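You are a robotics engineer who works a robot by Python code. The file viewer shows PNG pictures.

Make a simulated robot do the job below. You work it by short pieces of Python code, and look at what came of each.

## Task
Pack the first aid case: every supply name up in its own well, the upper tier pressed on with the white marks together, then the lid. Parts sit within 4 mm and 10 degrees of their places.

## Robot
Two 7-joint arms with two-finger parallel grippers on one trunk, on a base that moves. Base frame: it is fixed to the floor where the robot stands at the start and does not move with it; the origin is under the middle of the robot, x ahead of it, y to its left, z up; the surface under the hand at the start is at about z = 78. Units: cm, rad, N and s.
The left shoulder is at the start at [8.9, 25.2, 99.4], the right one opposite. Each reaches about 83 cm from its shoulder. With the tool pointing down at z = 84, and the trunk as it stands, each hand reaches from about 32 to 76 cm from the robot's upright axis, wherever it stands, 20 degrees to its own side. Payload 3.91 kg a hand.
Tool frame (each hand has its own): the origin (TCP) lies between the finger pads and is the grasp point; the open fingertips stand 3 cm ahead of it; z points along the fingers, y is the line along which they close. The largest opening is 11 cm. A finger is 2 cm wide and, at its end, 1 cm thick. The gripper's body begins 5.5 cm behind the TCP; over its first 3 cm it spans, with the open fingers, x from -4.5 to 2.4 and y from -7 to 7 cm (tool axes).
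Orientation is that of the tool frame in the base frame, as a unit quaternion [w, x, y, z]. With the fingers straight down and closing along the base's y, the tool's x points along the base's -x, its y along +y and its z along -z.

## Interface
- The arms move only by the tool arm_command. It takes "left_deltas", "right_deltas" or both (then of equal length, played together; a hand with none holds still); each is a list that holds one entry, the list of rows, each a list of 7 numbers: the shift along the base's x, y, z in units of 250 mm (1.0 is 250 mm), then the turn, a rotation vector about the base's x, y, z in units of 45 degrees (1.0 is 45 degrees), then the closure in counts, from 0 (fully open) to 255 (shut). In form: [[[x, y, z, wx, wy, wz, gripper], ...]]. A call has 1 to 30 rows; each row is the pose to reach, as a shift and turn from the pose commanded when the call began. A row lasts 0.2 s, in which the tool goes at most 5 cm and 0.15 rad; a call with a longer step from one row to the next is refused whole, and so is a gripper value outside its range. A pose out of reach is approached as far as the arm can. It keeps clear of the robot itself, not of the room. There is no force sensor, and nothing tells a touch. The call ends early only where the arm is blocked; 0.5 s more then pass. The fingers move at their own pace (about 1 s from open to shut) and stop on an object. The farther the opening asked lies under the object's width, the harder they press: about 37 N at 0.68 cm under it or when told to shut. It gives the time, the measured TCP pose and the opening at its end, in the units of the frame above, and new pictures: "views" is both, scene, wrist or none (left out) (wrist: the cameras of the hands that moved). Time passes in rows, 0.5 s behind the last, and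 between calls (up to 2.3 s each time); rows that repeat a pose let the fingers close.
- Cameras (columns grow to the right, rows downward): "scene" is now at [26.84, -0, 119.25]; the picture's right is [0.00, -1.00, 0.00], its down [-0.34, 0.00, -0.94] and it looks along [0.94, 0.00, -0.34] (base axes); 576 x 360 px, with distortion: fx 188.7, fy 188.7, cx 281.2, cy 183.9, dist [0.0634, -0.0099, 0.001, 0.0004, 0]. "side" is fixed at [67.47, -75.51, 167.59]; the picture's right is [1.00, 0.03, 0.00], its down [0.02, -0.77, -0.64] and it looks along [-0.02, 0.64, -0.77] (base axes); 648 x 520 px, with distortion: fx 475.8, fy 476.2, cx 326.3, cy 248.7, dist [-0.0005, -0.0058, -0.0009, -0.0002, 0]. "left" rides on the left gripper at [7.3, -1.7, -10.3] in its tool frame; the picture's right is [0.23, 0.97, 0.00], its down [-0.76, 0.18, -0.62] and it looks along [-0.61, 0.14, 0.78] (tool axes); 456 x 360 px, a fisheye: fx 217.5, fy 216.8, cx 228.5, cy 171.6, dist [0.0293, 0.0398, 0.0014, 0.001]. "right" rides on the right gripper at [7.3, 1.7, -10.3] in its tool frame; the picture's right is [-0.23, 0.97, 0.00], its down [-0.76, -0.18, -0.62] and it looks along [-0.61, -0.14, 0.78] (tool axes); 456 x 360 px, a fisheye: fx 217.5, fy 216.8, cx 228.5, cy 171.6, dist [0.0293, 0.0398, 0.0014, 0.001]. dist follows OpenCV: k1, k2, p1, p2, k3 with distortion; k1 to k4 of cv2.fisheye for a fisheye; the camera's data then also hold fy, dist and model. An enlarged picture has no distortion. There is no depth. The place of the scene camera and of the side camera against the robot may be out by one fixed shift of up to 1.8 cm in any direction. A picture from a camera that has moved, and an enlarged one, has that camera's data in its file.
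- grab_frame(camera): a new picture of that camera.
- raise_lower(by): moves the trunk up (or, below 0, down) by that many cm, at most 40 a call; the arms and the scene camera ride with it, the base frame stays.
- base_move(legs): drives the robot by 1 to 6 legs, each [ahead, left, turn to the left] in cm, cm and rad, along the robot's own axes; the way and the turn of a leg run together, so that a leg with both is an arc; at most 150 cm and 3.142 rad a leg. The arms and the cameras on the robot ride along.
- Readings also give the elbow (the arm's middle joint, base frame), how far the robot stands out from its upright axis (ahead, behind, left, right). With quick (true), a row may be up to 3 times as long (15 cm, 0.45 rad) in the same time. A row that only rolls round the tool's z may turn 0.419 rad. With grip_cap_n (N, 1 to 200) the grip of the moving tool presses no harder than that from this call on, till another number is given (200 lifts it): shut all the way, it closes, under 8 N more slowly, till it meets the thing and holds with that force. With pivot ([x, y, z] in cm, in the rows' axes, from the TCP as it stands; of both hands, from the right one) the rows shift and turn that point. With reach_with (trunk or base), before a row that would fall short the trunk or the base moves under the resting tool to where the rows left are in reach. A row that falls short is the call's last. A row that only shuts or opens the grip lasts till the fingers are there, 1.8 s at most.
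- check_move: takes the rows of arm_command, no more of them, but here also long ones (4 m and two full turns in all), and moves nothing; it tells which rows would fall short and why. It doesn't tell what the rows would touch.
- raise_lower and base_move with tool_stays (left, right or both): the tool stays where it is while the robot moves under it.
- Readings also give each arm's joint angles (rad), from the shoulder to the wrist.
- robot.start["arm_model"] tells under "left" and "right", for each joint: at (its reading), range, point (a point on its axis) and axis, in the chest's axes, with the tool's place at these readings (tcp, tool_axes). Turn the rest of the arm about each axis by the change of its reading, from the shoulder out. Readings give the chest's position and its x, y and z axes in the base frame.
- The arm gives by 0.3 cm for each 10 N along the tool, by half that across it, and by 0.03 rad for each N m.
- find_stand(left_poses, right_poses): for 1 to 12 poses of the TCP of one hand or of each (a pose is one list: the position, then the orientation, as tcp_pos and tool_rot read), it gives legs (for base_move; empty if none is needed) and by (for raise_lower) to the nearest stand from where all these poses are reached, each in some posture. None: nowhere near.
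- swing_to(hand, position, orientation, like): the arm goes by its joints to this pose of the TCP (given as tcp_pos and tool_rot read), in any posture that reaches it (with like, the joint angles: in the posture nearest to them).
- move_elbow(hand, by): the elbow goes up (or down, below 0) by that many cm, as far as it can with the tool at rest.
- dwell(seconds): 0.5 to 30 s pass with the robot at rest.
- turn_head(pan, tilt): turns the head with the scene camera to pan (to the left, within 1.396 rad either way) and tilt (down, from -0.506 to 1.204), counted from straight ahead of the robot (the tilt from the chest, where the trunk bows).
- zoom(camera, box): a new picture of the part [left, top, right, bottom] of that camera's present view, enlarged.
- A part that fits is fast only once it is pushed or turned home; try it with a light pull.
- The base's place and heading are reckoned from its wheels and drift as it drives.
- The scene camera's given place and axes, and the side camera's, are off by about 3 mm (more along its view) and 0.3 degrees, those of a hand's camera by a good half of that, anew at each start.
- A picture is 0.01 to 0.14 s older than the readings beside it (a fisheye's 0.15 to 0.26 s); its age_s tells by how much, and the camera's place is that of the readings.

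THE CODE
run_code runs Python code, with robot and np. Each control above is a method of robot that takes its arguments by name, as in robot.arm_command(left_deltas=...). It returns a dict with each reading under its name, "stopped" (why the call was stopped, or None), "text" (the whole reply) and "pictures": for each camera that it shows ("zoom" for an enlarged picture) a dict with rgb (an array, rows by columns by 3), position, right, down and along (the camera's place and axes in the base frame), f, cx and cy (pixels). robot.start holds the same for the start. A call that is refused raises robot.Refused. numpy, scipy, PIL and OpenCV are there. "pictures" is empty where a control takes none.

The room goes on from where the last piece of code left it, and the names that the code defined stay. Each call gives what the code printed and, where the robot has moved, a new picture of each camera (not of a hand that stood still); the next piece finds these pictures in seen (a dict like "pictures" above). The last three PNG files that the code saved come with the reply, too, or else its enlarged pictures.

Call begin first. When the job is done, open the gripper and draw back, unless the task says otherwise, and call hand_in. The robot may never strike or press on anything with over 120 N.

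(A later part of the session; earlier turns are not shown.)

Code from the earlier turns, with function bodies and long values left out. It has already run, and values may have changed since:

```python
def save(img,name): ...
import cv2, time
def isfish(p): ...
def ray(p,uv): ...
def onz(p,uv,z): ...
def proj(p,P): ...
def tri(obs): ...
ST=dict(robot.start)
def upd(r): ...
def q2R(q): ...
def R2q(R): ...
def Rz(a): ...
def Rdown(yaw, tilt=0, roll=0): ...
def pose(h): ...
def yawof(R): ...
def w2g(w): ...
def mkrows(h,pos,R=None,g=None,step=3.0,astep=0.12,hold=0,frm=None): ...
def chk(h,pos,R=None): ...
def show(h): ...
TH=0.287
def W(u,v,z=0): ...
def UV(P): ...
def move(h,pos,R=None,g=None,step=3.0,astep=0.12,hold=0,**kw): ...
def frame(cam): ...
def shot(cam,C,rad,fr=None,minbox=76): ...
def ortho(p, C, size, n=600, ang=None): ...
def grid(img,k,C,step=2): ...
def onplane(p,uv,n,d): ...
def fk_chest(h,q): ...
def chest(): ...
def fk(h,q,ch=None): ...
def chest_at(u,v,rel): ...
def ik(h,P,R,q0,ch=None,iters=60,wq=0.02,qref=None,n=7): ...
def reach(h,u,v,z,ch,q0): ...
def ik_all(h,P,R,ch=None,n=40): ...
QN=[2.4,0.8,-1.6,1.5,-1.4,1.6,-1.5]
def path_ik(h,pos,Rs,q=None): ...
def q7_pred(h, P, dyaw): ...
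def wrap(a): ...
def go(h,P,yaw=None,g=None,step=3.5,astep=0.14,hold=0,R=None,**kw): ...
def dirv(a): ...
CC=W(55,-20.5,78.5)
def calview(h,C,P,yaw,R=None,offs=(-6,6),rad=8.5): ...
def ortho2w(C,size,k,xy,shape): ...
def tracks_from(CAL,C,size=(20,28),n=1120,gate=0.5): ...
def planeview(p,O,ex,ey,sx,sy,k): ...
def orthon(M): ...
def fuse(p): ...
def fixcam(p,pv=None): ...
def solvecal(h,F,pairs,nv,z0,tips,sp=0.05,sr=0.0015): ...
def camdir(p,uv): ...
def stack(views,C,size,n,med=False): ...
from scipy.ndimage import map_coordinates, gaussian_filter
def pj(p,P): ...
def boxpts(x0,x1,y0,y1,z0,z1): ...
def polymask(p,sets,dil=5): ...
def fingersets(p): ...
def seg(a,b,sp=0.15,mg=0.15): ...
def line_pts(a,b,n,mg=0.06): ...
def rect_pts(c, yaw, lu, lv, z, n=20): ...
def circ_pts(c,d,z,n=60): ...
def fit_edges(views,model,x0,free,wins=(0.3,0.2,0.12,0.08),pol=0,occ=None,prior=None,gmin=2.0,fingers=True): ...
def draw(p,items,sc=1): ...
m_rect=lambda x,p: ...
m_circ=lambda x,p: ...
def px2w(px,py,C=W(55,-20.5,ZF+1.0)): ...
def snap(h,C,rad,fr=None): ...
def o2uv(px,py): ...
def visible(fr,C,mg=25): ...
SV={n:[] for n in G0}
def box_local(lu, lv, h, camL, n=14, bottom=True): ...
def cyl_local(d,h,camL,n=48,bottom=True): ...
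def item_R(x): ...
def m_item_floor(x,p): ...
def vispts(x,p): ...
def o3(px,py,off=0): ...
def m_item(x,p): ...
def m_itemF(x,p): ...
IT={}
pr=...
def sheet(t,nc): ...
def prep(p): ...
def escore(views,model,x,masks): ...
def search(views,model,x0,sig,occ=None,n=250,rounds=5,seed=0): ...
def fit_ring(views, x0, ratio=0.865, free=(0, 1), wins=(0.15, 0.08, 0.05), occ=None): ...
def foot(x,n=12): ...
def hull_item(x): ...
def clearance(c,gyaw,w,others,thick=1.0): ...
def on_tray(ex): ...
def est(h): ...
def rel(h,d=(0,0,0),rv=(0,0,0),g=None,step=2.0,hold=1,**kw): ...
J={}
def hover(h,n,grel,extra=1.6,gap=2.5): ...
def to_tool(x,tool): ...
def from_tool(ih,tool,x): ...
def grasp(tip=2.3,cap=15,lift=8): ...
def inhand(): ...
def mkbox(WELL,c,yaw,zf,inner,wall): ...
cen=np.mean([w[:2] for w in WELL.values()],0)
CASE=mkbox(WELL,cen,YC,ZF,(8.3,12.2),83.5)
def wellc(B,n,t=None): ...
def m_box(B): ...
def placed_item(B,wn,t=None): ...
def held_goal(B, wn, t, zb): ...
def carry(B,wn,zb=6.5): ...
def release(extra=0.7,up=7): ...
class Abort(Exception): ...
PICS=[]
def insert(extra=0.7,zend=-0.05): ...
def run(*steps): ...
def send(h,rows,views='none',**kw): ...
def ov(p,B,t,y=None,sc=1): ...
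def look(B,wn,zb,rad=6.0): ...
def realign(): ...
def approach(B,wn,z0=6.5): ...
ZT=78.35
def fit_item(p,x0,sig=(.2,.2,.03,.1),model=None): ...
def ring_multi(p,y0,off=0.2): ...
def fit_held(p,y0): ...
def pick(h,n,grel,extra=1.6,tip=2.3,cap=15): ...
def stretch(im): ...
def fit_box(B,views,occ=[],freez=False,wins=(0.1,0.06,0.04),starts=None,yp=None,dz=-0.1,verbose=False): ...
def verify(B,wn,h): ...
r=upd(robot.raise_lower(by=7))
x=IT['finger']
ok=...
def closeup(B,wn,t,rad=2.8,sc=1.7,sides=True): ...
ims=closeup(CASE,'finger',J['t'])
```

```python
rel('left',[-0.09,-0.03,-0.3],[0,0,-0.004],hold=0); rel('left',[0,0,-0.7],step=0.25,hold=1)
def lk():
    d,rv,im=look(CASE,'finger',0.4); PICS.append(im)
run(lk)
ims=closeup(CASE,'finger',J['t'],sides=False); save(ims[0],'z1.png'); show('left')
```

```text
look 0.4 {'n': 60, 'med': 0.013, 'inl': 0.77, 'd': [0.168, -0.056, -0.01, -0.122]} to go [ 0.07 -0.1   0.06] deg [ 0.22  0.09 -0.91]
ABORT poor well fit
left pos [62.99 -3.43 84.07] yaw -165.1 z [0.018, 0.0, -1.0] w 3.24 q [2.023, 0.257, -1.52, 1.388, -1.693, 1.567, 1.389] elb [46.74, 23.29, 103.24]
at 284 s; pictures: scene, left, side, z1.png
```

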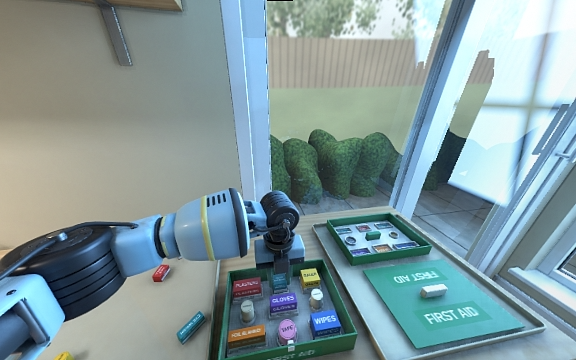

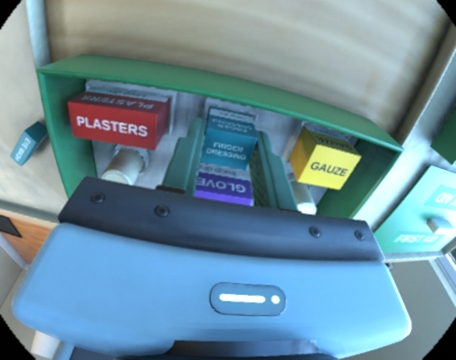

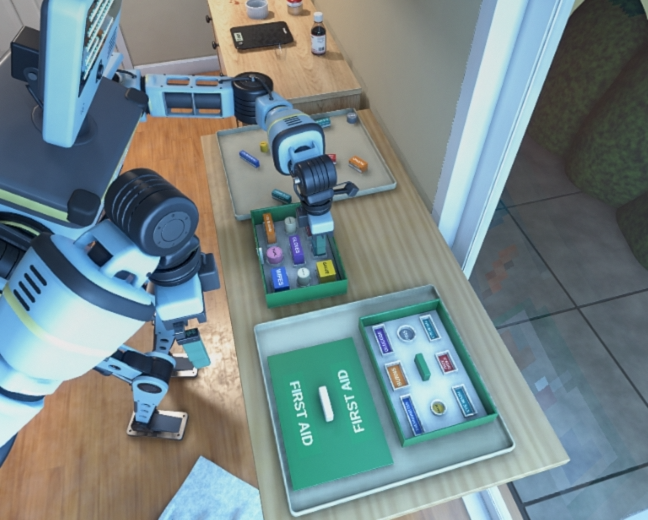

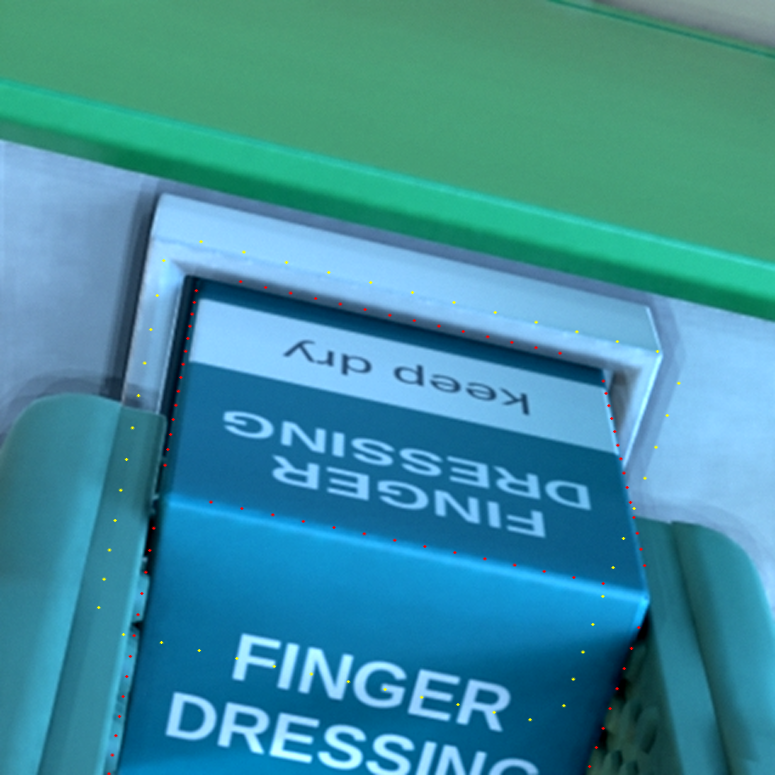

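```python
rel('left',[0,0,-0.42],step=0.25,hold=0)
run(lambda:PICS.append(release()))
go('left',CC+[0,0,16]+2*dirv(TH),TH+np.pi,g=0,hold=3)
fr=frame('left'); V1=[snap('left',np.r_[cen,82]+dv*W(0,1),9,fr) for dv in(-6,6)]
go('left',CC+[0,0,16]-2*dirv(TH),TH,hold=3)
fr=frame('left'); V2=[snap('left',np.r_[cen,82]+dv*W(0,1),9,fr) for dv in(-6,6)]
save(sheet([p['rgb'] for p in V1+V2],2),'z2.png')
```

```text
opened to 3.93
verify box {'n': 133, 'med': 0.012, 'inl': 0.83, 'd': [0.02, 0.062, -0.002, -0.083]} | item off [ 0.05  0.04 -0.03] yaw 0.0 {'n': 73, 'med': 0.01, 'inl': 0.92}
at 294 s; pictures: scene, left, side, z1.png, z2.png
```

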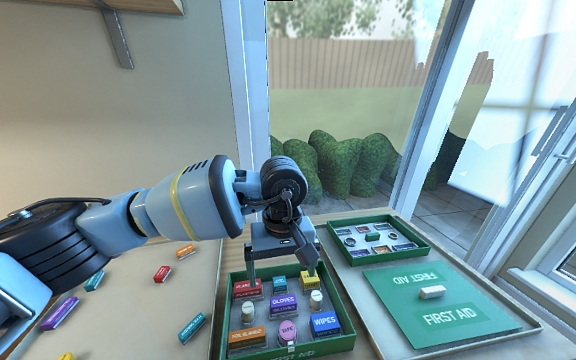

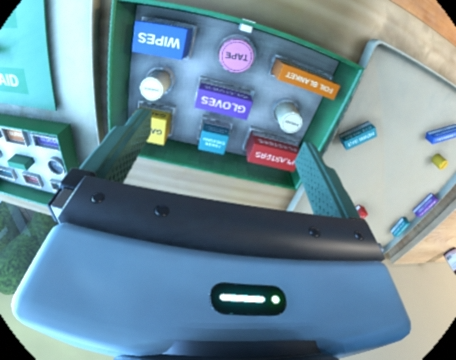

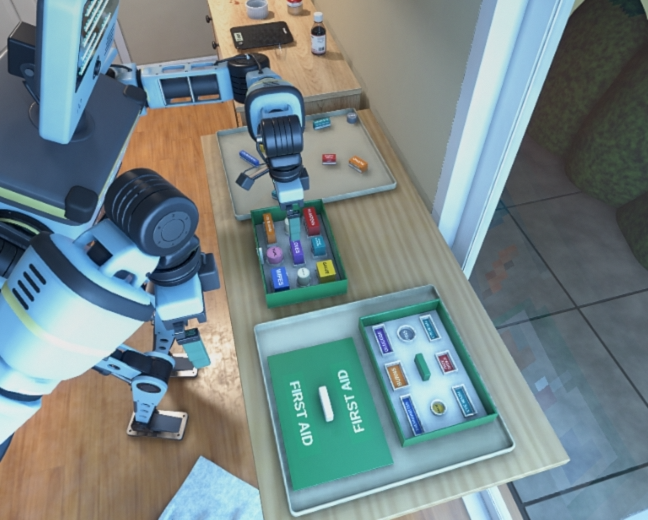

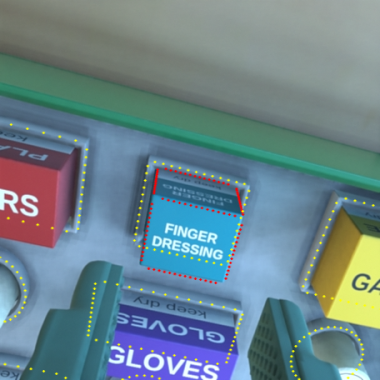

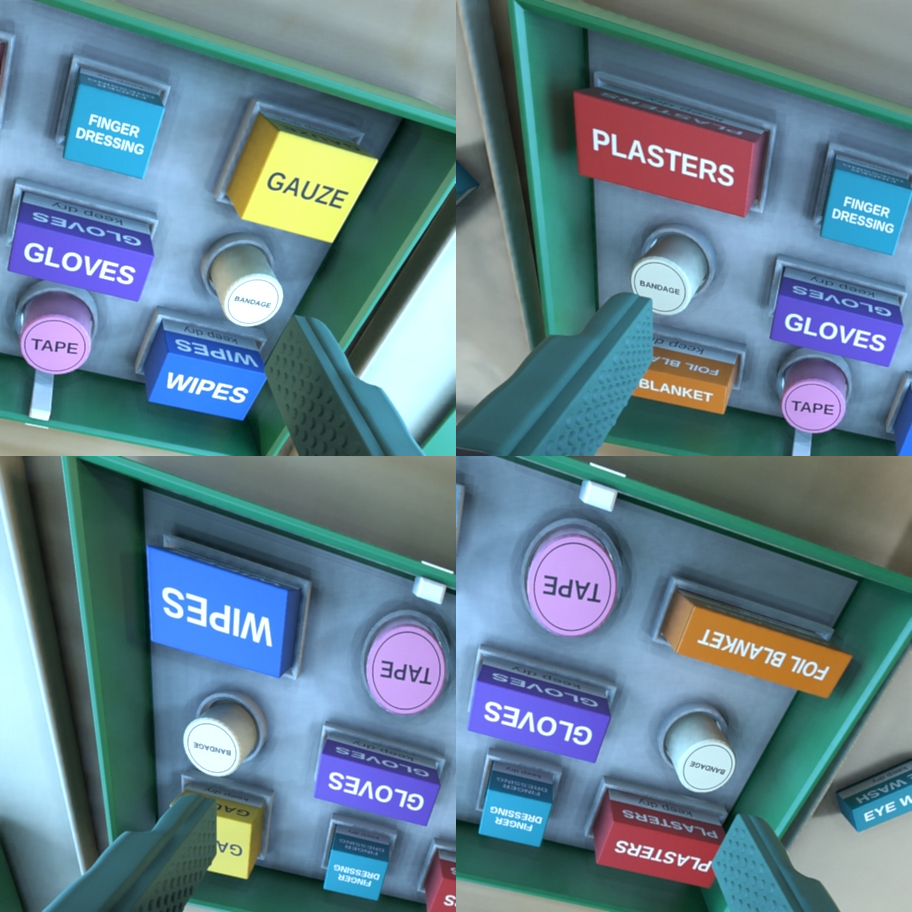

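```python
r=upd(robot.raise_lower(by=-6,tool_stays='left')); print(r['stopped'],ST['chest position'])
go('left',W(60,0,96),TH+0.8)
TV=[]
for (u,v,yw) in((64,26,TH),(71,22,TH+np.pi/2),(75,25,TH+0.5)):
    go('left',W(u,v,92),yw,hold=3); fr=frame('left')
    for n in('glucose','eyeA','pins'):
        C=np.r_[IT[n][:2],80]
        if visible(fr,C): SV[n].append(snap('left',C,4.5,fr)); TV.append((n,SV[n][-1]))
print([n for n,p in TV]); save(sheet([cv2.resize(p['rgb'],(342,342),interpolation=cv2.INTER_AREA) for n,p in TV],4),'z1.png')
```

```text
None [13.16, -7.67, 102.55]
['glucose', 'eyeA', 'glucose', 'eyeA', 'pins', 'glucose', 'eyeA', 'pins']
at 305 s; pictures: scene, right, left, side, z1.png
```

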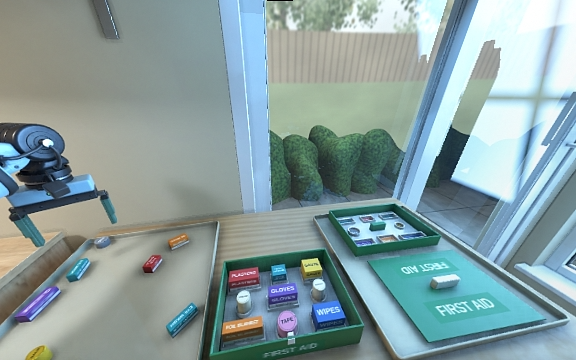

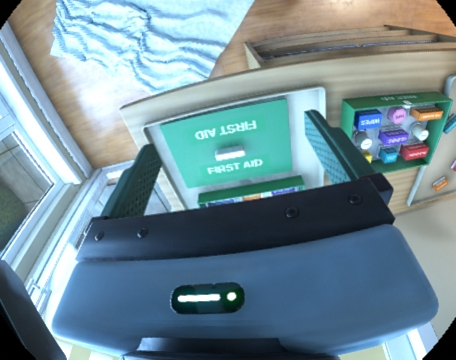

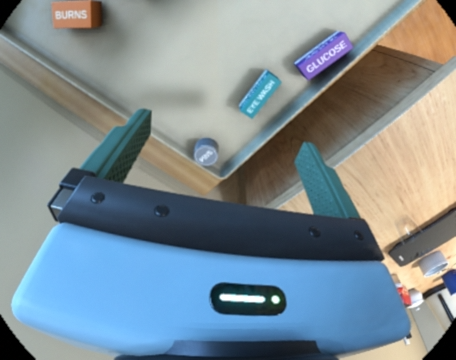

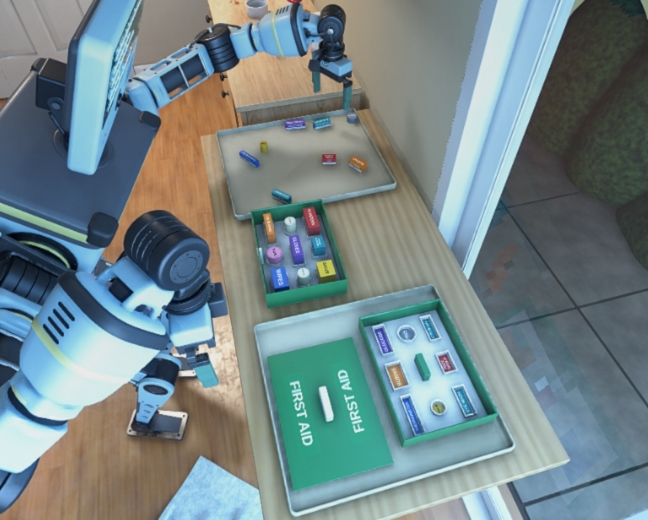

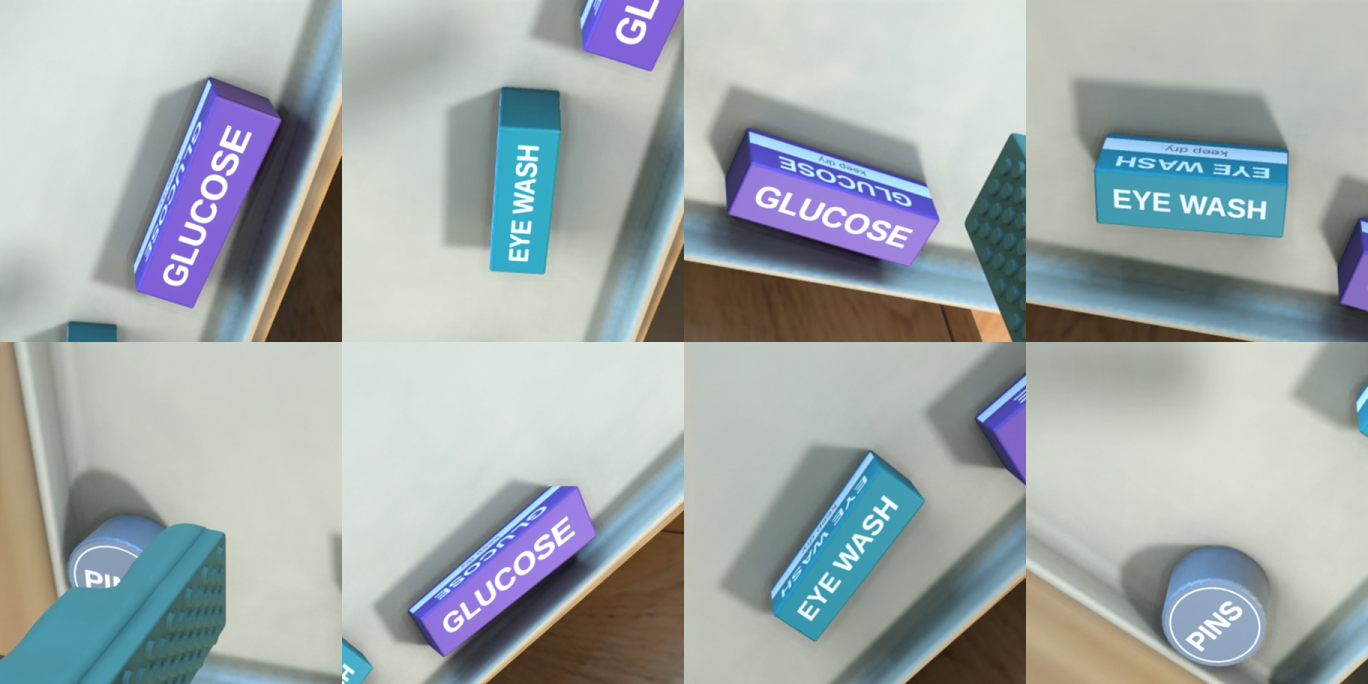

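```python
for n in('glucose','eyeA'):
    vs=SV[n][2:]; x=IT[n].copy()
    x,s=search(vs,m_itemF,x,[.2,.2,.03,.06,.1,.15,0],n=120)
    x,i=fit_edges(vs,m_itemF,x,[0,1,2,3,4,5],wins=(0.08,0.05),prior=pr); x[6]=x[5]-ZT; IT[n]=x; print(n,np.round(UV(x[:2]),2),'yaw %.1f'%np.degrees(x[2]-TH),x[3:],i)
ims=[]
for p in (SV['glucose'][2],SV['glucose'][3],SV['glucose'][4]):
    C=W(64,29,79.9); ims.append(grid(ortho(p,C,8,400)[0],50,C,1))
p=SV['pins'][-1]; C=W(81.5,27.5,80.6); ims.append(grid(ortho(p,C,8,400)[0],50,C,1))
save(np.hstack(ims),'z1.png')
Lp=robot.start['pictures']['left']
zs=robot.zoom(camera='side',box=[200,70,400,170])['pictures']['zoom']; save(zs['rgb'],'z2.png')
save(cv2.resize(Lp['rgb'],None,fx=2,fy=2),'z3.png')
```

```text
glucose [65.01 28.77] yaw -95.5 [ 2.05  5.8  81.07  2.72] {'n': 248, 'med': 0.016, 'inl': 0.75}
eyeA [72.39 27.38] yaw -81.7 [ 1.66  4.65 80.59  2.24] {'n': 272, 'med': 0.013, 'inl': 0.76}
at 305 s; pictures: z1.png, z2.png, z3.png
```

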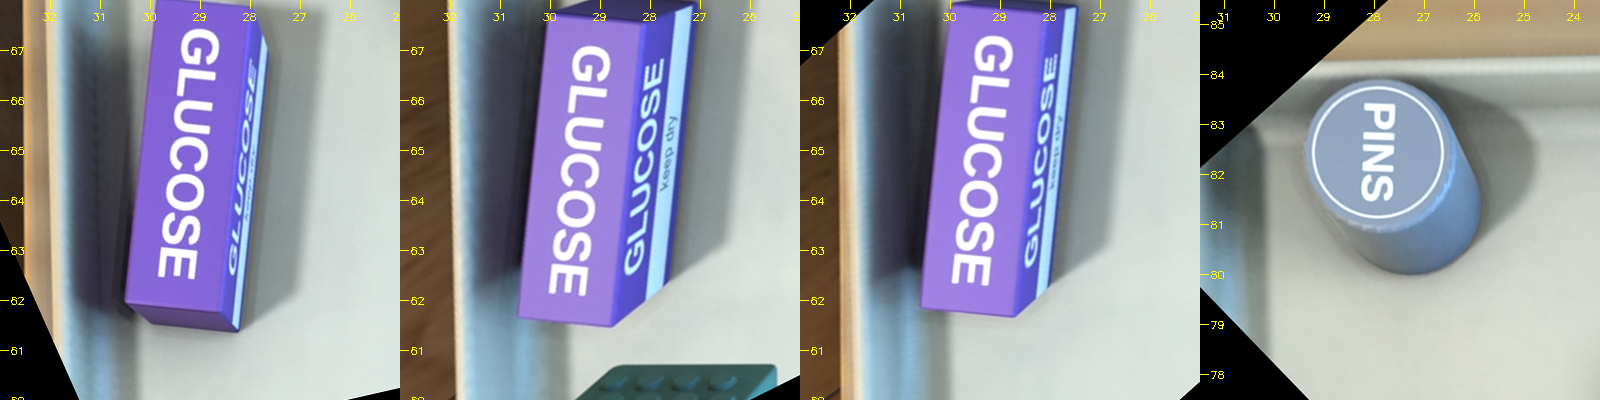

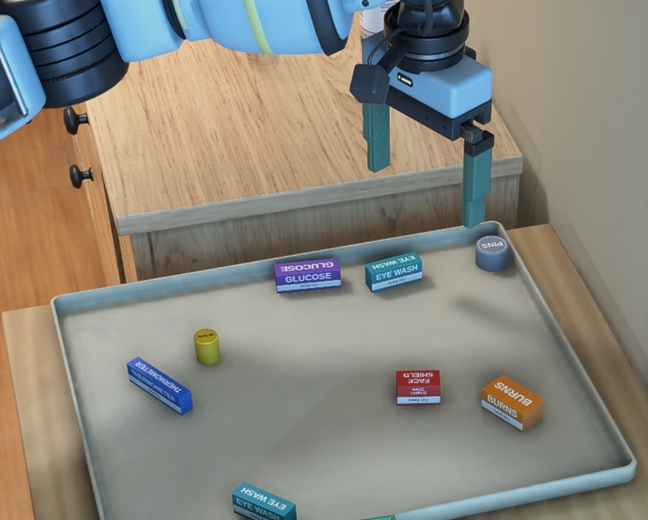

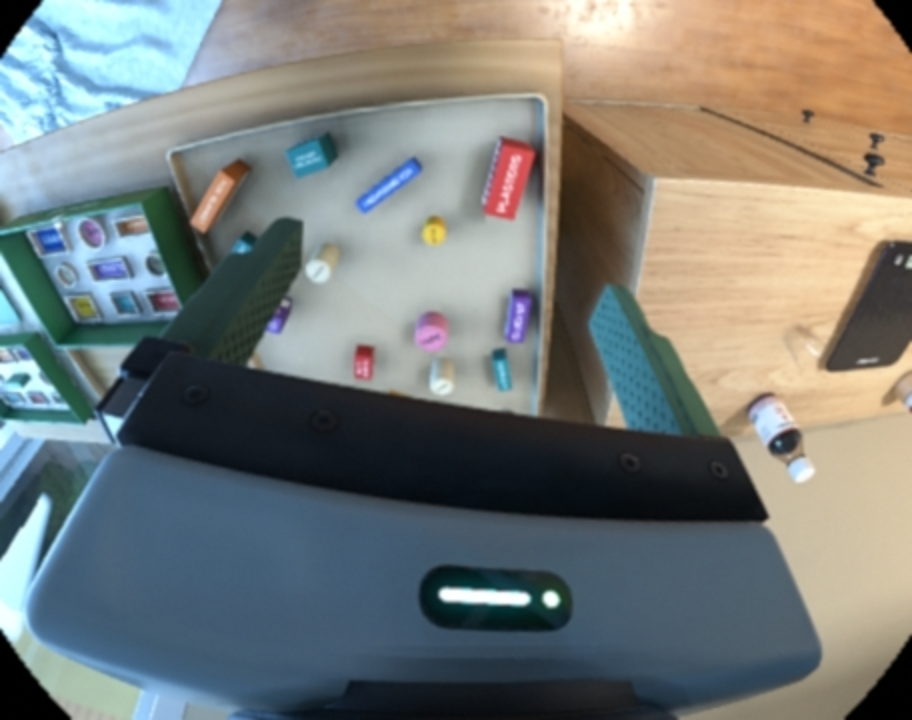

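```python
X,e=tri([(Lp,(326,90)),(zs,(117,218))]); print('cabinet corner',X,UV(X),e); print('far corner',UV(onz(zs,(521,157),X[2])))
def brightring(p):
    g=gaussian_filter(p['rgb'].astype(np.float32).mean(2),1.0); p['ridge']=np.maximum(g-gaussian_filter(g,4),0)
p=SV['pins'][-1]; brightring(p); c=W(82.4,28); x=np.array([c[0],c[1],TH+np.radians(-92),3.06,0,80.6,2.25])
y,i=fit_ring([p],x,ratio=0.85,free=(0,1,3)); print(UV(y[:2]),y,i)
def mm(z,p_): 
    k=np.array(z); s=(z[5]-p_['position'][2])/(y[5]-p_['position'][2]); k[:2]=p_['position'][:2]+(y[:2]-p_['position'][:2])*s; k[3]=y[3]*s; k[6]=z[5]-ZT-0.08
    P,T,V=m_item(k,p_); V=V.copy(); V[:48]=False; return P,T,V
z,i=fit_edges([p],mm,y,[5],wins=(0.3,0.15,0.08)); s=(z[5]-p['position'][2])/(y[5]-p['position'][2]); z[:2]=p['position'][:2]+(y[:2]-p['position'][:2])*s; z[3]=y[3]*s; z[6]=z[5]-ZT; print(UV(z[:2]),z,i); IT['pins']=z
save(draw(p,[(vispts(z,p),(255,0,0))]),'z1.png')
ptsR=dict(eye2=(77,-63),therm=(67,-63),eye1=(77,-47),glu=(67,-47),s_burns=(77.8,6.5),s_eye=(54,0),s_face=(70.5,10.5),s_th=(49,16),s_balm=(54,21),r1=(62,3),r2=(69,1),r3=(62,11))
for st in [(9,-10,0.5),(9,-10,0.62)]:
    print('stand',st); ch=chest_at(*st)
    for n,(u,v) in ptsR.items():
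      s=''
      for zz in (82.7,92):
        q,e,a,pts=reach('right',u,v,zz,ch,QN); s+='  | %.1f %.2f %s'%(e,a,q)
      print('  ',n,s)
```

```text
cabinet corner [35.14 54.19 80.67] [49.04 42.02 80.67] [0.62 0.62]
far corner [91.08 42.61 80.67]
[82.45 27.94] [71.17 50.14 -1.32  3.04  0.   80.6   2.25] {'n': 72, 'med': 0.001, 'inl': 1.0}
[82.56 28.01] [71.26 50.23 -1.32  3.06  0.   80.41  2.06] {'n': 46, 'med': 0.025, 'inl': 0.87}
stand (9, -10, 0.5)
   eye2   | 0.0 0.00 [ 2.15  1.59 -1.43  0.95 -1.62  1.64 -1.71]  | 0.0 0.00 [ 2.33  1.5  -1.22  0.86 -1.89  1.93 -1.77]
   therm   | 0.0 0.00 [ 1.92  1.95 -1.36  1.45 -1.46  1.53 -1.56]  | 0.0 0.00 [ 1.77  1.94 -1.01  1.38 -1.45  1.76 -1.58]
   eye1   | 0.0 0.00 [ 2.14  1.57 -1.44  1.45 -1.58  1.64 -2.76]  | 0.0 0.00 [ 2.29  1.51 -1.31  1.39 -1.63  1.92 -2.78]
   glu   | 0.0 0.00 [ 1.97  1.86 -1.33  1.88 -1.5   1.57 -2.62]  | 0.0 0.00 [ 1.98  1.82 -1.05  1.81 -1.44  1.85 -2.61]
   s_burns   | 0.0 0.00 [ 2.29  0.33 -1.69  0.93 -1.45  1.55 -2.05]  | 0.0 0.00 [ 2.45  0.29 -1.72  0.84 -1.34  1.68 -2.1 ]
   s_eye   | 0.0 0.00 [ 2.34  0.64 -1.66  2.08 -1.47  1.51 -1.21]  | 0.0 0.00 [ 2.51  0.63 -1.56  2.02 -1.26  1.63 -1.25]
   s_face   | 0.0 0.00 [ 2.31  0.31 -1.7   1.17 -1.44  1.53 -1.79]  | 0.0 0.00 [ 2.48  0.28 -1.7   1.09 -1.31  1.65 -1.84]
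   s_th   | 0.0 0.00 [ 2.35  0.13 -1.67  1.63 -1.43  1.48 -1.16]  | 0.0 0.00 [ 2.51  0.13 -1.59  1.57 -1.27  1.59 -1.2 ]
   s_balm   | 0.0 0.00 [ 2.32  0.01 -1.68  1.28 -1.42  1.51 -1.39]  | 0.0 0.00 [ 2.49 -0.01 -1.64  1.2  -1.27  1.61 -1.43]
   r1   | 0.0 0.00 [ 2.34  0.59 -1.68  1.76 -1.47  1.52 -1.47]  | 0.0 0.00 [ 2.5   0.57 -1.63  1.7  -1.3   1.64 -1.51]
   r2   | 0.0 0.00 [ 2.32  0.62 -1.68  1.57 -1.47  1.53 -1.7 ]  | 0.0 0.00 [ 2.5   0.6  -1.67  1.51 -1.33  1.66 -1.73]
   r3   | 0.0 0.00 [ 2.33  0.34 -1.69  1.49 -1.44  1.51 -1.51]  | 0.0 0.00 [ 2.5   0.32 -1.66  1.42 -1.29  1.62 -1.54]
stand (9, -10, 0.62)
   eye2   | 0.0 0.00 [ 2.    1.77 -1.37  0.96 -1.55  1.6  -1.76]  | 0.0 0.00 [ 2.05  1.68 -0.97  0.86 -1.87  1.92 -1.82]
   therm   | 0.0 0.00 [ 1.91  2.12 -1.44  1.43 -1.41  1.48 -1.64]  | 0.0 0.00 [ 1.71  2.15 -1.13  1.37 -1.32  1.64 -1.67]
   eye1   | 0.0 0.00 [ 2.01  1.78 -1.36  1.5  -1.53  1.6  -2.8 ]  | 0.0 0.00 [ 2.06  1.72 -1.1   1.43 -1.6   1.9  -2.81]
   glu   | 0.0 0.00 [ 1.93  2.08 -1.37  1.9  -1.46  1.5  -2.69]  | 0.0 0.00 [ 1.78  2.09 -1.02  1.84 -1.33  1.69 -2.71]
   s_burns   | 0.0 0.00 [ 2.3   0.58 -1.69  1.16 -1.47  1.55 -1.94]  | 0.0 0.00 [ 2.48  0.54 -1.72  1.09 -1.36  1.68 -1.98]
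   s_eye   | 0.0 0.00 [ 2.34  0.82 -1.65  2.2  -1.48  1.54 -1.15]  | 0.0 0.00 [ 2.51  0.8  -1.54  2.13 -1.26  1.67 -1.18]
   s_face   | 0.0 0.00 [ 2.32  0.53 -1.69  1.36 -1.46  1.53 -1.7 ]  | 0.0 0.00 [ 2.49  0.5  -1.7   1.29 -1.33  1.65 -1.74]
   s_th   | 0.0 0.00 [ 2.35  0.3  -1.67  1.77 -1.44  1.49 -1.06]  | 0.0 0.00 [ 2.51  0.29 -1.59  1.71 -1.27  1.6  -1.11]
   s_balm   | 0.0 0.00 [ 2.33  0.2  -1.69  1.45 -1.43  1.5  -1.28]  | 0.0 0.00 [ 2.5   0.19 -1.64  1.39 -1.28  1.61 -1.33]
   r1   | 0.0 0.00 [ 2.33  0.78 -1.67  1.9  -1.48  1.54 -1.41]  | 0.0 0.00 [ 2.51  0.76 -1.62  1.84 -1.31  1.67 -1.43]
   r2   | 0.0 0.00 [ 2.32  0.83 -1.67  1.72 -1.49  1.55 -1.64]  | 0.0 0.00 [ 2.5   0.8  -1.65  1.65 -1.35  1.69 -1.66]
   r3   | 0.0 0.00 [ 2.33  0.54 -1.69  1.65 -1.46  1.52 -1.42]  | 0.0 0.00 [ 2.5   0.52 -1.65  1.58 -1.31  1.64 -1.46]
at 305 s; pictures: z1.png
```

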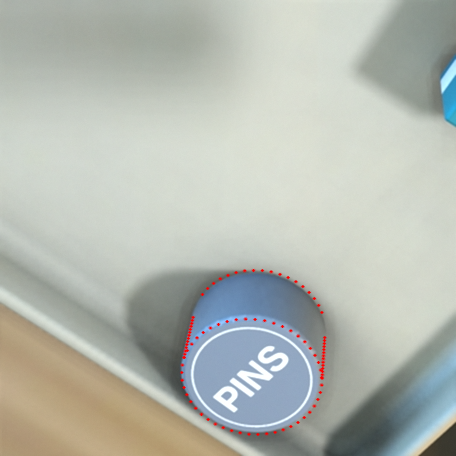

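```python
IT['pins'][[3,5,6]]=[3.05,80.5,2.15]; IT['pins'][:2]=W(82.5,27.97)[:2]
go('left',W(66,22,93),TH)
def drive(u,v,relh=None):
    x,y,a=ST['robot x, y, heading']; d=Rz(-a)@(W(u,v)-[x,y,0]); legs=[]
    if np.linalg.norm(d)>0.5: legs.append([float(d[0]),float(d[1]),0.])
    if relh is not None: legs.append([0.,0.,float(TH+relh-a)])
    r=upd(robot.base_move(legs=legs)); x,y,a=ST['robot x, y, heading']; print(r['stopped'],UV([x,y]),a-TH,[l for l in r['text'].split('\n') if ':' not in l]); return r
r=drive(7,-7)
x=IT['pins']
for z in(82.7,86,89): print(z,chk('left',[x[0],x[1],z],Rdown(TH)))
```

```text
None [ 7.08 -7.13] -0.289 []
82.7 every row is in reach
86 every row is in reach
89 every row is in reach
at 308 s; pictures: scene, right, left, side
```

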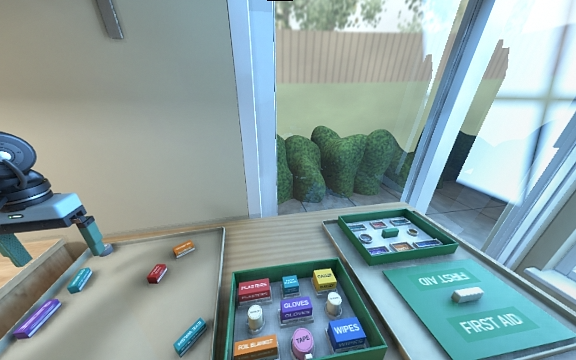

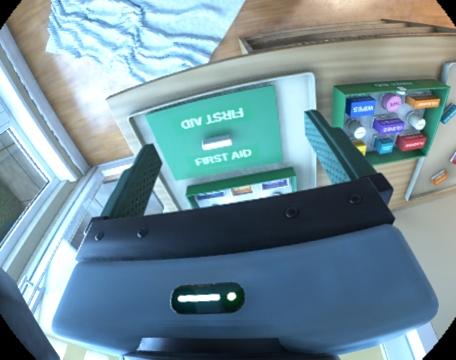

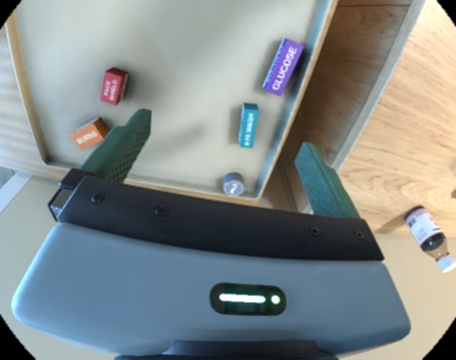

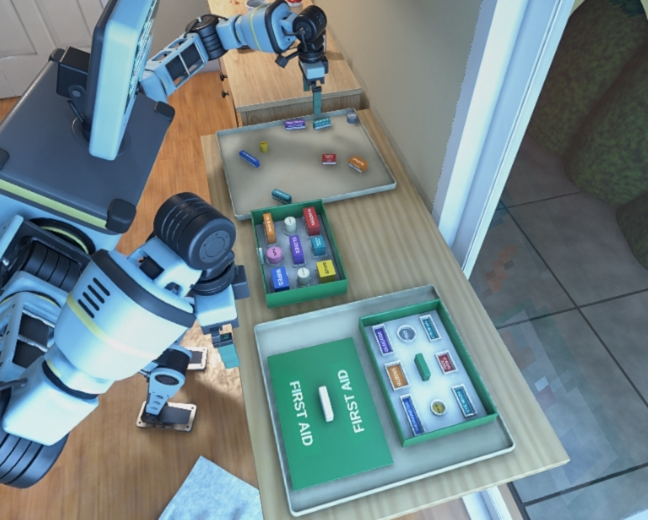

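```python
_fit_ring=fit_ring
def fit_ring(views,x0,**kw):
    br=abs(x0[3]-3.05)<0.2
    for p in views:
        if p.get('rs')!=br:
            g=gaussian_filter(p['rgb'].astype(np.float32).mean(2),1.0); d=gaussian_filter(g,4)-g; p['ridge']=np.maximum(-d if br else d,0); p['rs']=br
    return _fit_ring(views,x0,**kw)
def putdown(u,v,yaw_item):
    h,n,x=J['h'],J['n'],J['x']; c,Ri=J['ih']; Rt=Rz(yaw_item)@Ri.T; top=W(u,v,ZT+x[6]); P=top-Rt@c
    print('clear',clearance(top,yawof(Rt),J['wid']+1.5,on_tray(n)))
    go(h,P+[0,0,7],yawof(Rt),R=Rt); go(h,P+[0,0,1.0],yawof(Rt),R=Rt,step=2,hold=2)
    p0,_=est(h); rel(h,[0,0,P[2]-p0[2]-0.05],step=0.35,hold=1)
    rel(h,g=w2g(ST[h+'_gripper_width']+1.2),hold=3); rel(h,[0,0,2],step=0.7,hold=0); rel(h,[0,0,4],hold=2)
    y=x.copy(); y[:2]=top[:2]; y[2]=yaw_item; y[5]=top[2]
    p=snap(h,top-[0,0,1],4.5); z,i=fit_item(p,y); z[6]=z[5]-ZT; IT[n]=z; print('put',n,UV(z[:2]),'yaw %.1f'%np.degrees(z[2]-TH),z[3:],i)
    PICS.append(draw(p,[(vispts(z,p),(255,0,0))]))
run(lambda:pick('left','eyeA',90,extra=1.2,tip=1.2),lambda:putdown(62,11,TH-np.pi/2),lambda:PICS.append(hover('left','pins',92,1.1)))
```

```text
clear {}
eyeA shift [0.11 0.1 ] dyaw -0.3 top 80.53 {'n': 119, 'med': 0.008, 'inl': 0.96}
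left pos [61.66 46.61 86.28] yaw 24.5 z [-0.003, 0.003, -1.0] w 6.6 q [2.114, 1.222, -1.403, 1.463, -1.607, 1.682, -2.478] elb [31.16, 50.41, 101.92]
closed at 1.62 TCP err [ 0.07 -0.06 -0.3 ]
in hand [ 0.06 -0.01  1.84] was [0.   0.   2.02] turn [-0.   -1.12  0.  ] {'n': 73, 'med': 0.003, 'inl': 0.95, 'pitch': -1.12} w 1.62
clear {}
put eyeA [61.99 11.1 ] yaw -90.1 [ 1.66  4.65 80.51  2.16] {'n': 119, 'med': 0.006, 'inl': 1.0}
clear {}
pins shift [ 0.04 -0.02] dyaw 0.0 top 80.43 {'n': 72, 'med': 0.001, 'inl': 1.0}
left pos [71.08 49.92 86.11] yaw 16.4 z [0.003, 0.008, -1.0] w 6.6 q [2.14, 0.867, -1.388, 0.785, -1.709, 1.667, -2.946] elb [40.7, 43.87, 102.38]
at 328 s; pictures: scene, left, side, z1.png
```

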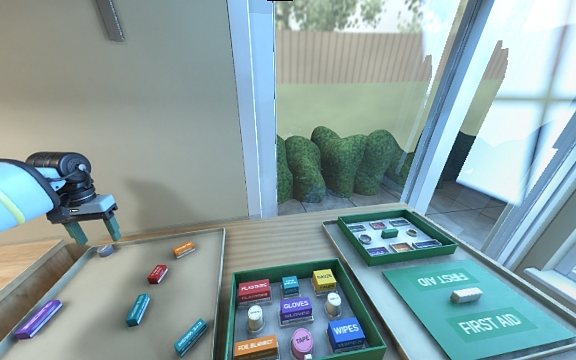

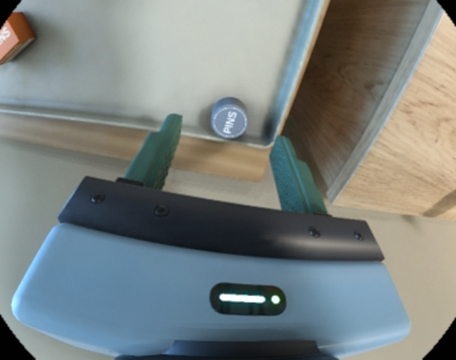

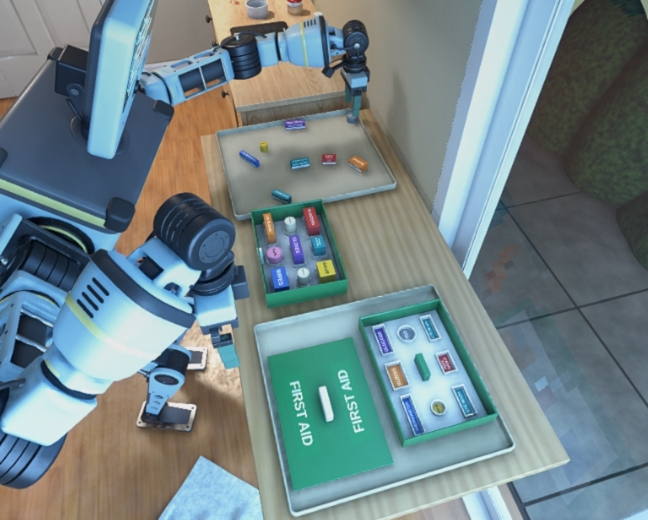

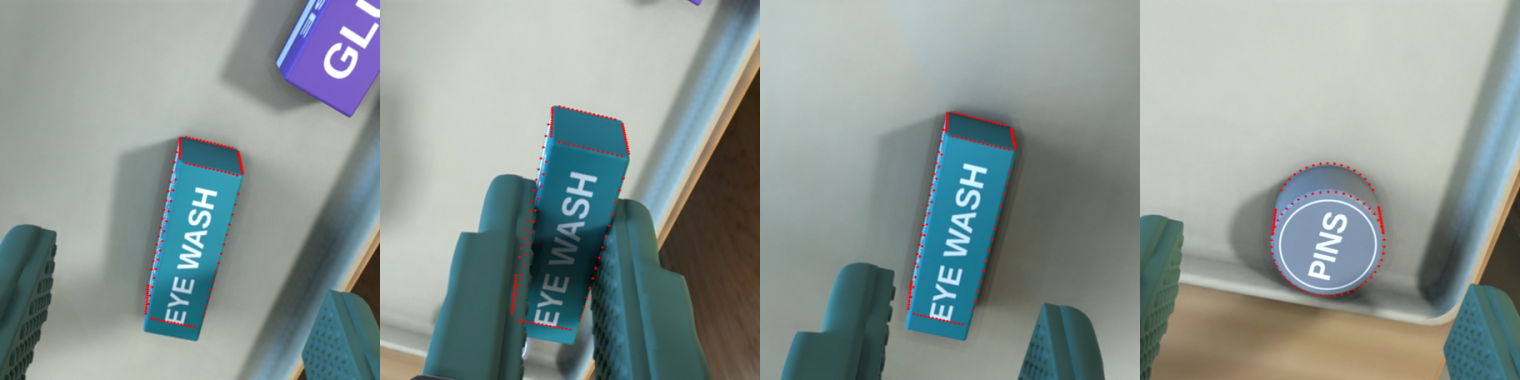

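```python
J['grel']=97; J['extra']=0.8
def chkw():
    if abs(ST[J['h']+'_gripper_width']-J['wid'])>0.3: raise Abort('width')
run(lambda:PICS.append(grasp(tip=1.2)),chkw,lambda:putdown(55,9,TH-np.pi/2),lambda:PICS.append(hover('left','glucose',90,0.8)))
```

```text
closed at 3.03 TCP err [ 0.11  0.17 -0.2 ]
in hand [ 0.03 -0.02  2.04] was [0.   0.   2.12] turn [0. 0. 0.] {'n': 64, 'med': 0.001, 'inl': 1.0, 'tilt': [0.5, 1.2]} w 3.03
clear {}
put pins [55.08  8.97] yaw -90.0 [ 3.05  0.   80.43  2.08] {'n': 72, 'med': 0.0, 'inl': 1.0}
clear {}
glucose shift [-0.57  0.21] dyaw 2.2 top 80.82 {'n': 104, 'med': 0.014, 'inl': 0.89}
left pos [54.41 46.07 86.53] yaw 11.1 z [-0.006, 0.003, -1.0] w 5.35 q [2.018, 1.433, -1.314, 1.766, -1.574, 1.686, -2.618] elb [24.74, 53.21, 102.28]
at 345 s; pictures: scene, left, side, z1.png
```

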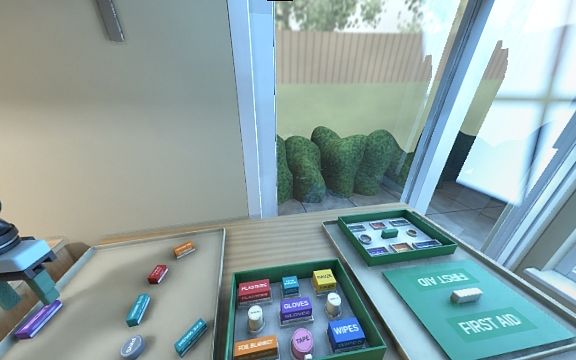

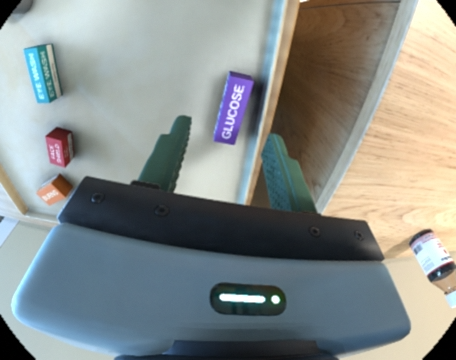

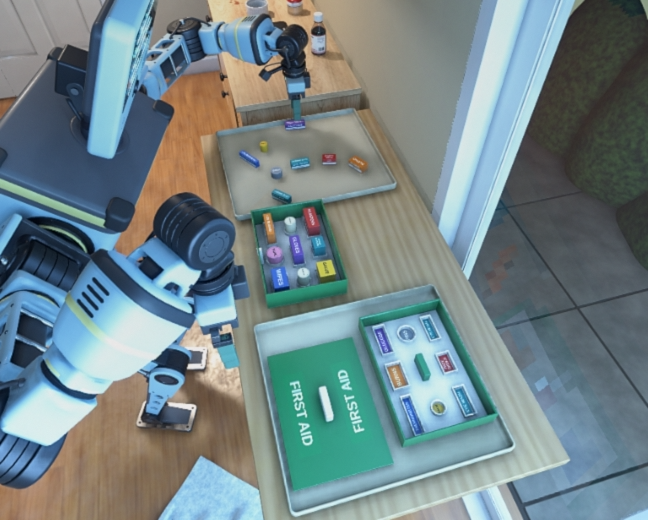

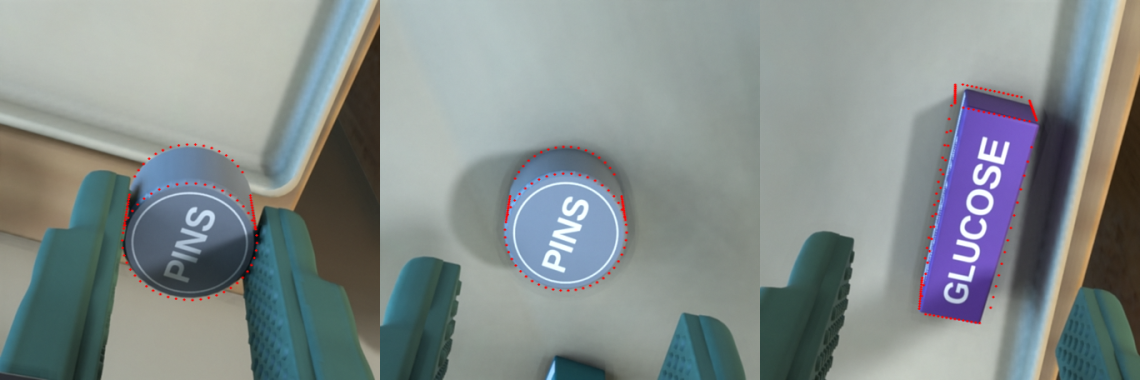

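```python
p=J['p']
def from_corners(p,top,bot,zf):
    # top: 4 corners (first two stand over the two bottom corners)
    Bq=onz(p,np.array(bot,float),zf); best=min(np.arange(zf+1,zf+5,0.01),key=lambda z:np.linalg.norm(onz(p,np.array(top[:2],float),z)[:,:2]-Bq[:,:2]))
    T=onz(p,np.array(top,float),best); print('top z',best,'sides',[round(float(np.linalg.norm(T[i]-T[(i+1)%4])),2) for i in range(4)],'centre',UV(T.mean(0)),'dir',np.degrees(np.arctan2(*(T[1]-T[2]+T[0]-T[3])[1::-1])-TH)); return T,best
T,zt=from_corners(p,[(237.6,124.8),(332.4,146.4),(264,387.6),(192,372)],[(246,106.8),(325,123.6)],ZT)
x=J['x'].copy(); x[:2]=T.mean(0)[:2]; x[2]=TH+np.radians(-95.5); x[3]=1.8; x[4]=np.linalg.norm(T[1]-T[2]); x[5]=zt
x,i=fit_edges([p],m_itemF,x,[0,1,2,3,4,5],wins=(0.1,0.06,0.04),prior=pr); x[6]=x[5]-ZT; print(np.round(UV(x[:2]),2),'yaw %.1f'%np.degrees(x[2]-TH),x[3:],i)
save(draw(p,[(vispts(x,p),(255,0,0))],1.5),'z1.png')
```

```text
top z 80.1500000000004 sides [2.05, 6.07, 1.91, 5.99] centre [64.76 29.17 80.15] dir -184.4282503462316
[64.74 29.19] yaw -95.9 [ 1.89  5.99 80.31  1.96] {'n': 126, 'med': 0.004, 'inl': 0.94}
at 345 s; pictures: z1.png
```

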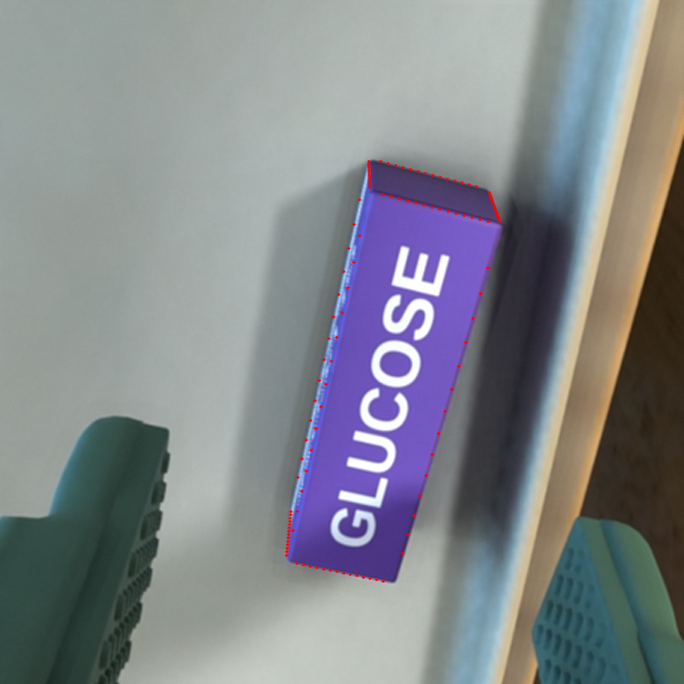

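```python
x[5]=80.38; x[6]=x[5]-ZT; IT['glucose']=x
run(lambda:pick('left','glucose',180,extra=1.4,tip=0.9),lambda:putdown(63,2.5,TH-np.pi/2))
```

```text
clear {}
glucose shift [-0.07  0.1 ] dyaw -0.8 top 80.23 {'n': 98, 'med': 0.009, 'inl': 0.95}
left pos [53.8  46.32 85.79] yaw 100.6 z [-0.003, 0.003, -1.0] w 9.87 q [1.955, 1.452, -1.278, 1.782, -1.581, 1.658, -1.065] elb [23.88, 53.21, 102.13]
closed at 6.01 TCP err [ 0.12 -0.04 -0.03]
in hand [ 0.22 -0.01  1.85] was [0.   0.   2.02] turn [-0.   -5.47  0.01] {'n': 49, 'med': 0.011, 'inl': 0.98, 'pitch': -5.47} w 6.01
clear {}
put glucose [63.16  2.64] yaw -88.7 [ 1.89  5.99 80.17  1.82] {'n': 90, 'med': 0.012, 'inl': 0.9}
at 363 s; pictures: scene, left, side, z1.png
```

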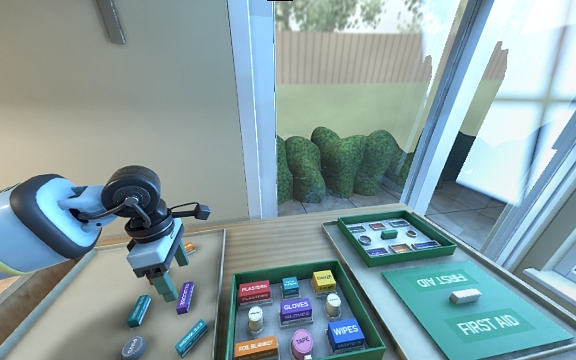

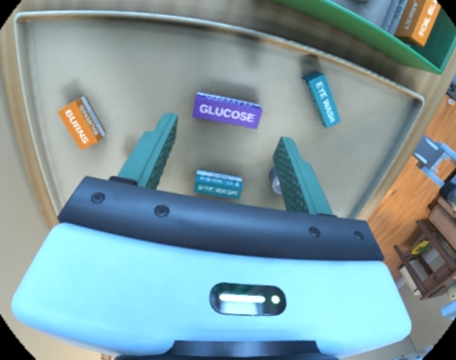

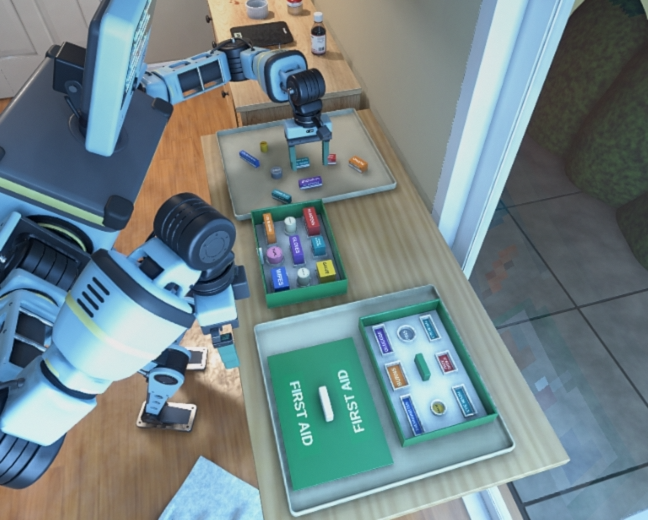

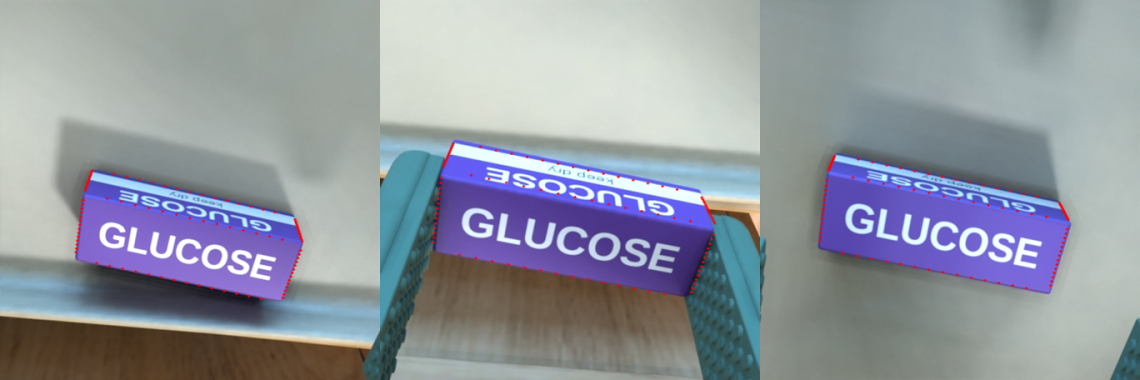

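```python
def robot_pt(a,l,z):
    x,y,h=ST['robot x, y, heading']; return np.array([x,y,0])+Rz(h)@[a,l,z]
go('left',pose('left')[0]+[0,0,8]); go('left',robot_pt(38,33,102),0.6,g=0); show('left')
ims=[]
for pan in(1.39,-1.39):
    r=upd(robot.turn_head(pan=pan,tilt=0.7)); ims.append(r['pictures']['scene']['rgb'])
upd(robot.turn_head(pan=0,tilt=0.8))
save(np.hstack(ims),'z1.png'); print(ST['stands out'])
```

```text
left pos [ 46.72  28.   101.91] yaw 34.3 z [0.008, -0.006, -1.0] w 11.0 q [2.25, 1.189, -1.051, 2.166, -1.182, 2.03, -1.466] elb [31.42, 50.57, 105.84]
[47.1, 31.7, 62.6, 61.1]
at 373 s; pictures: scene, left, side, z1.png
```

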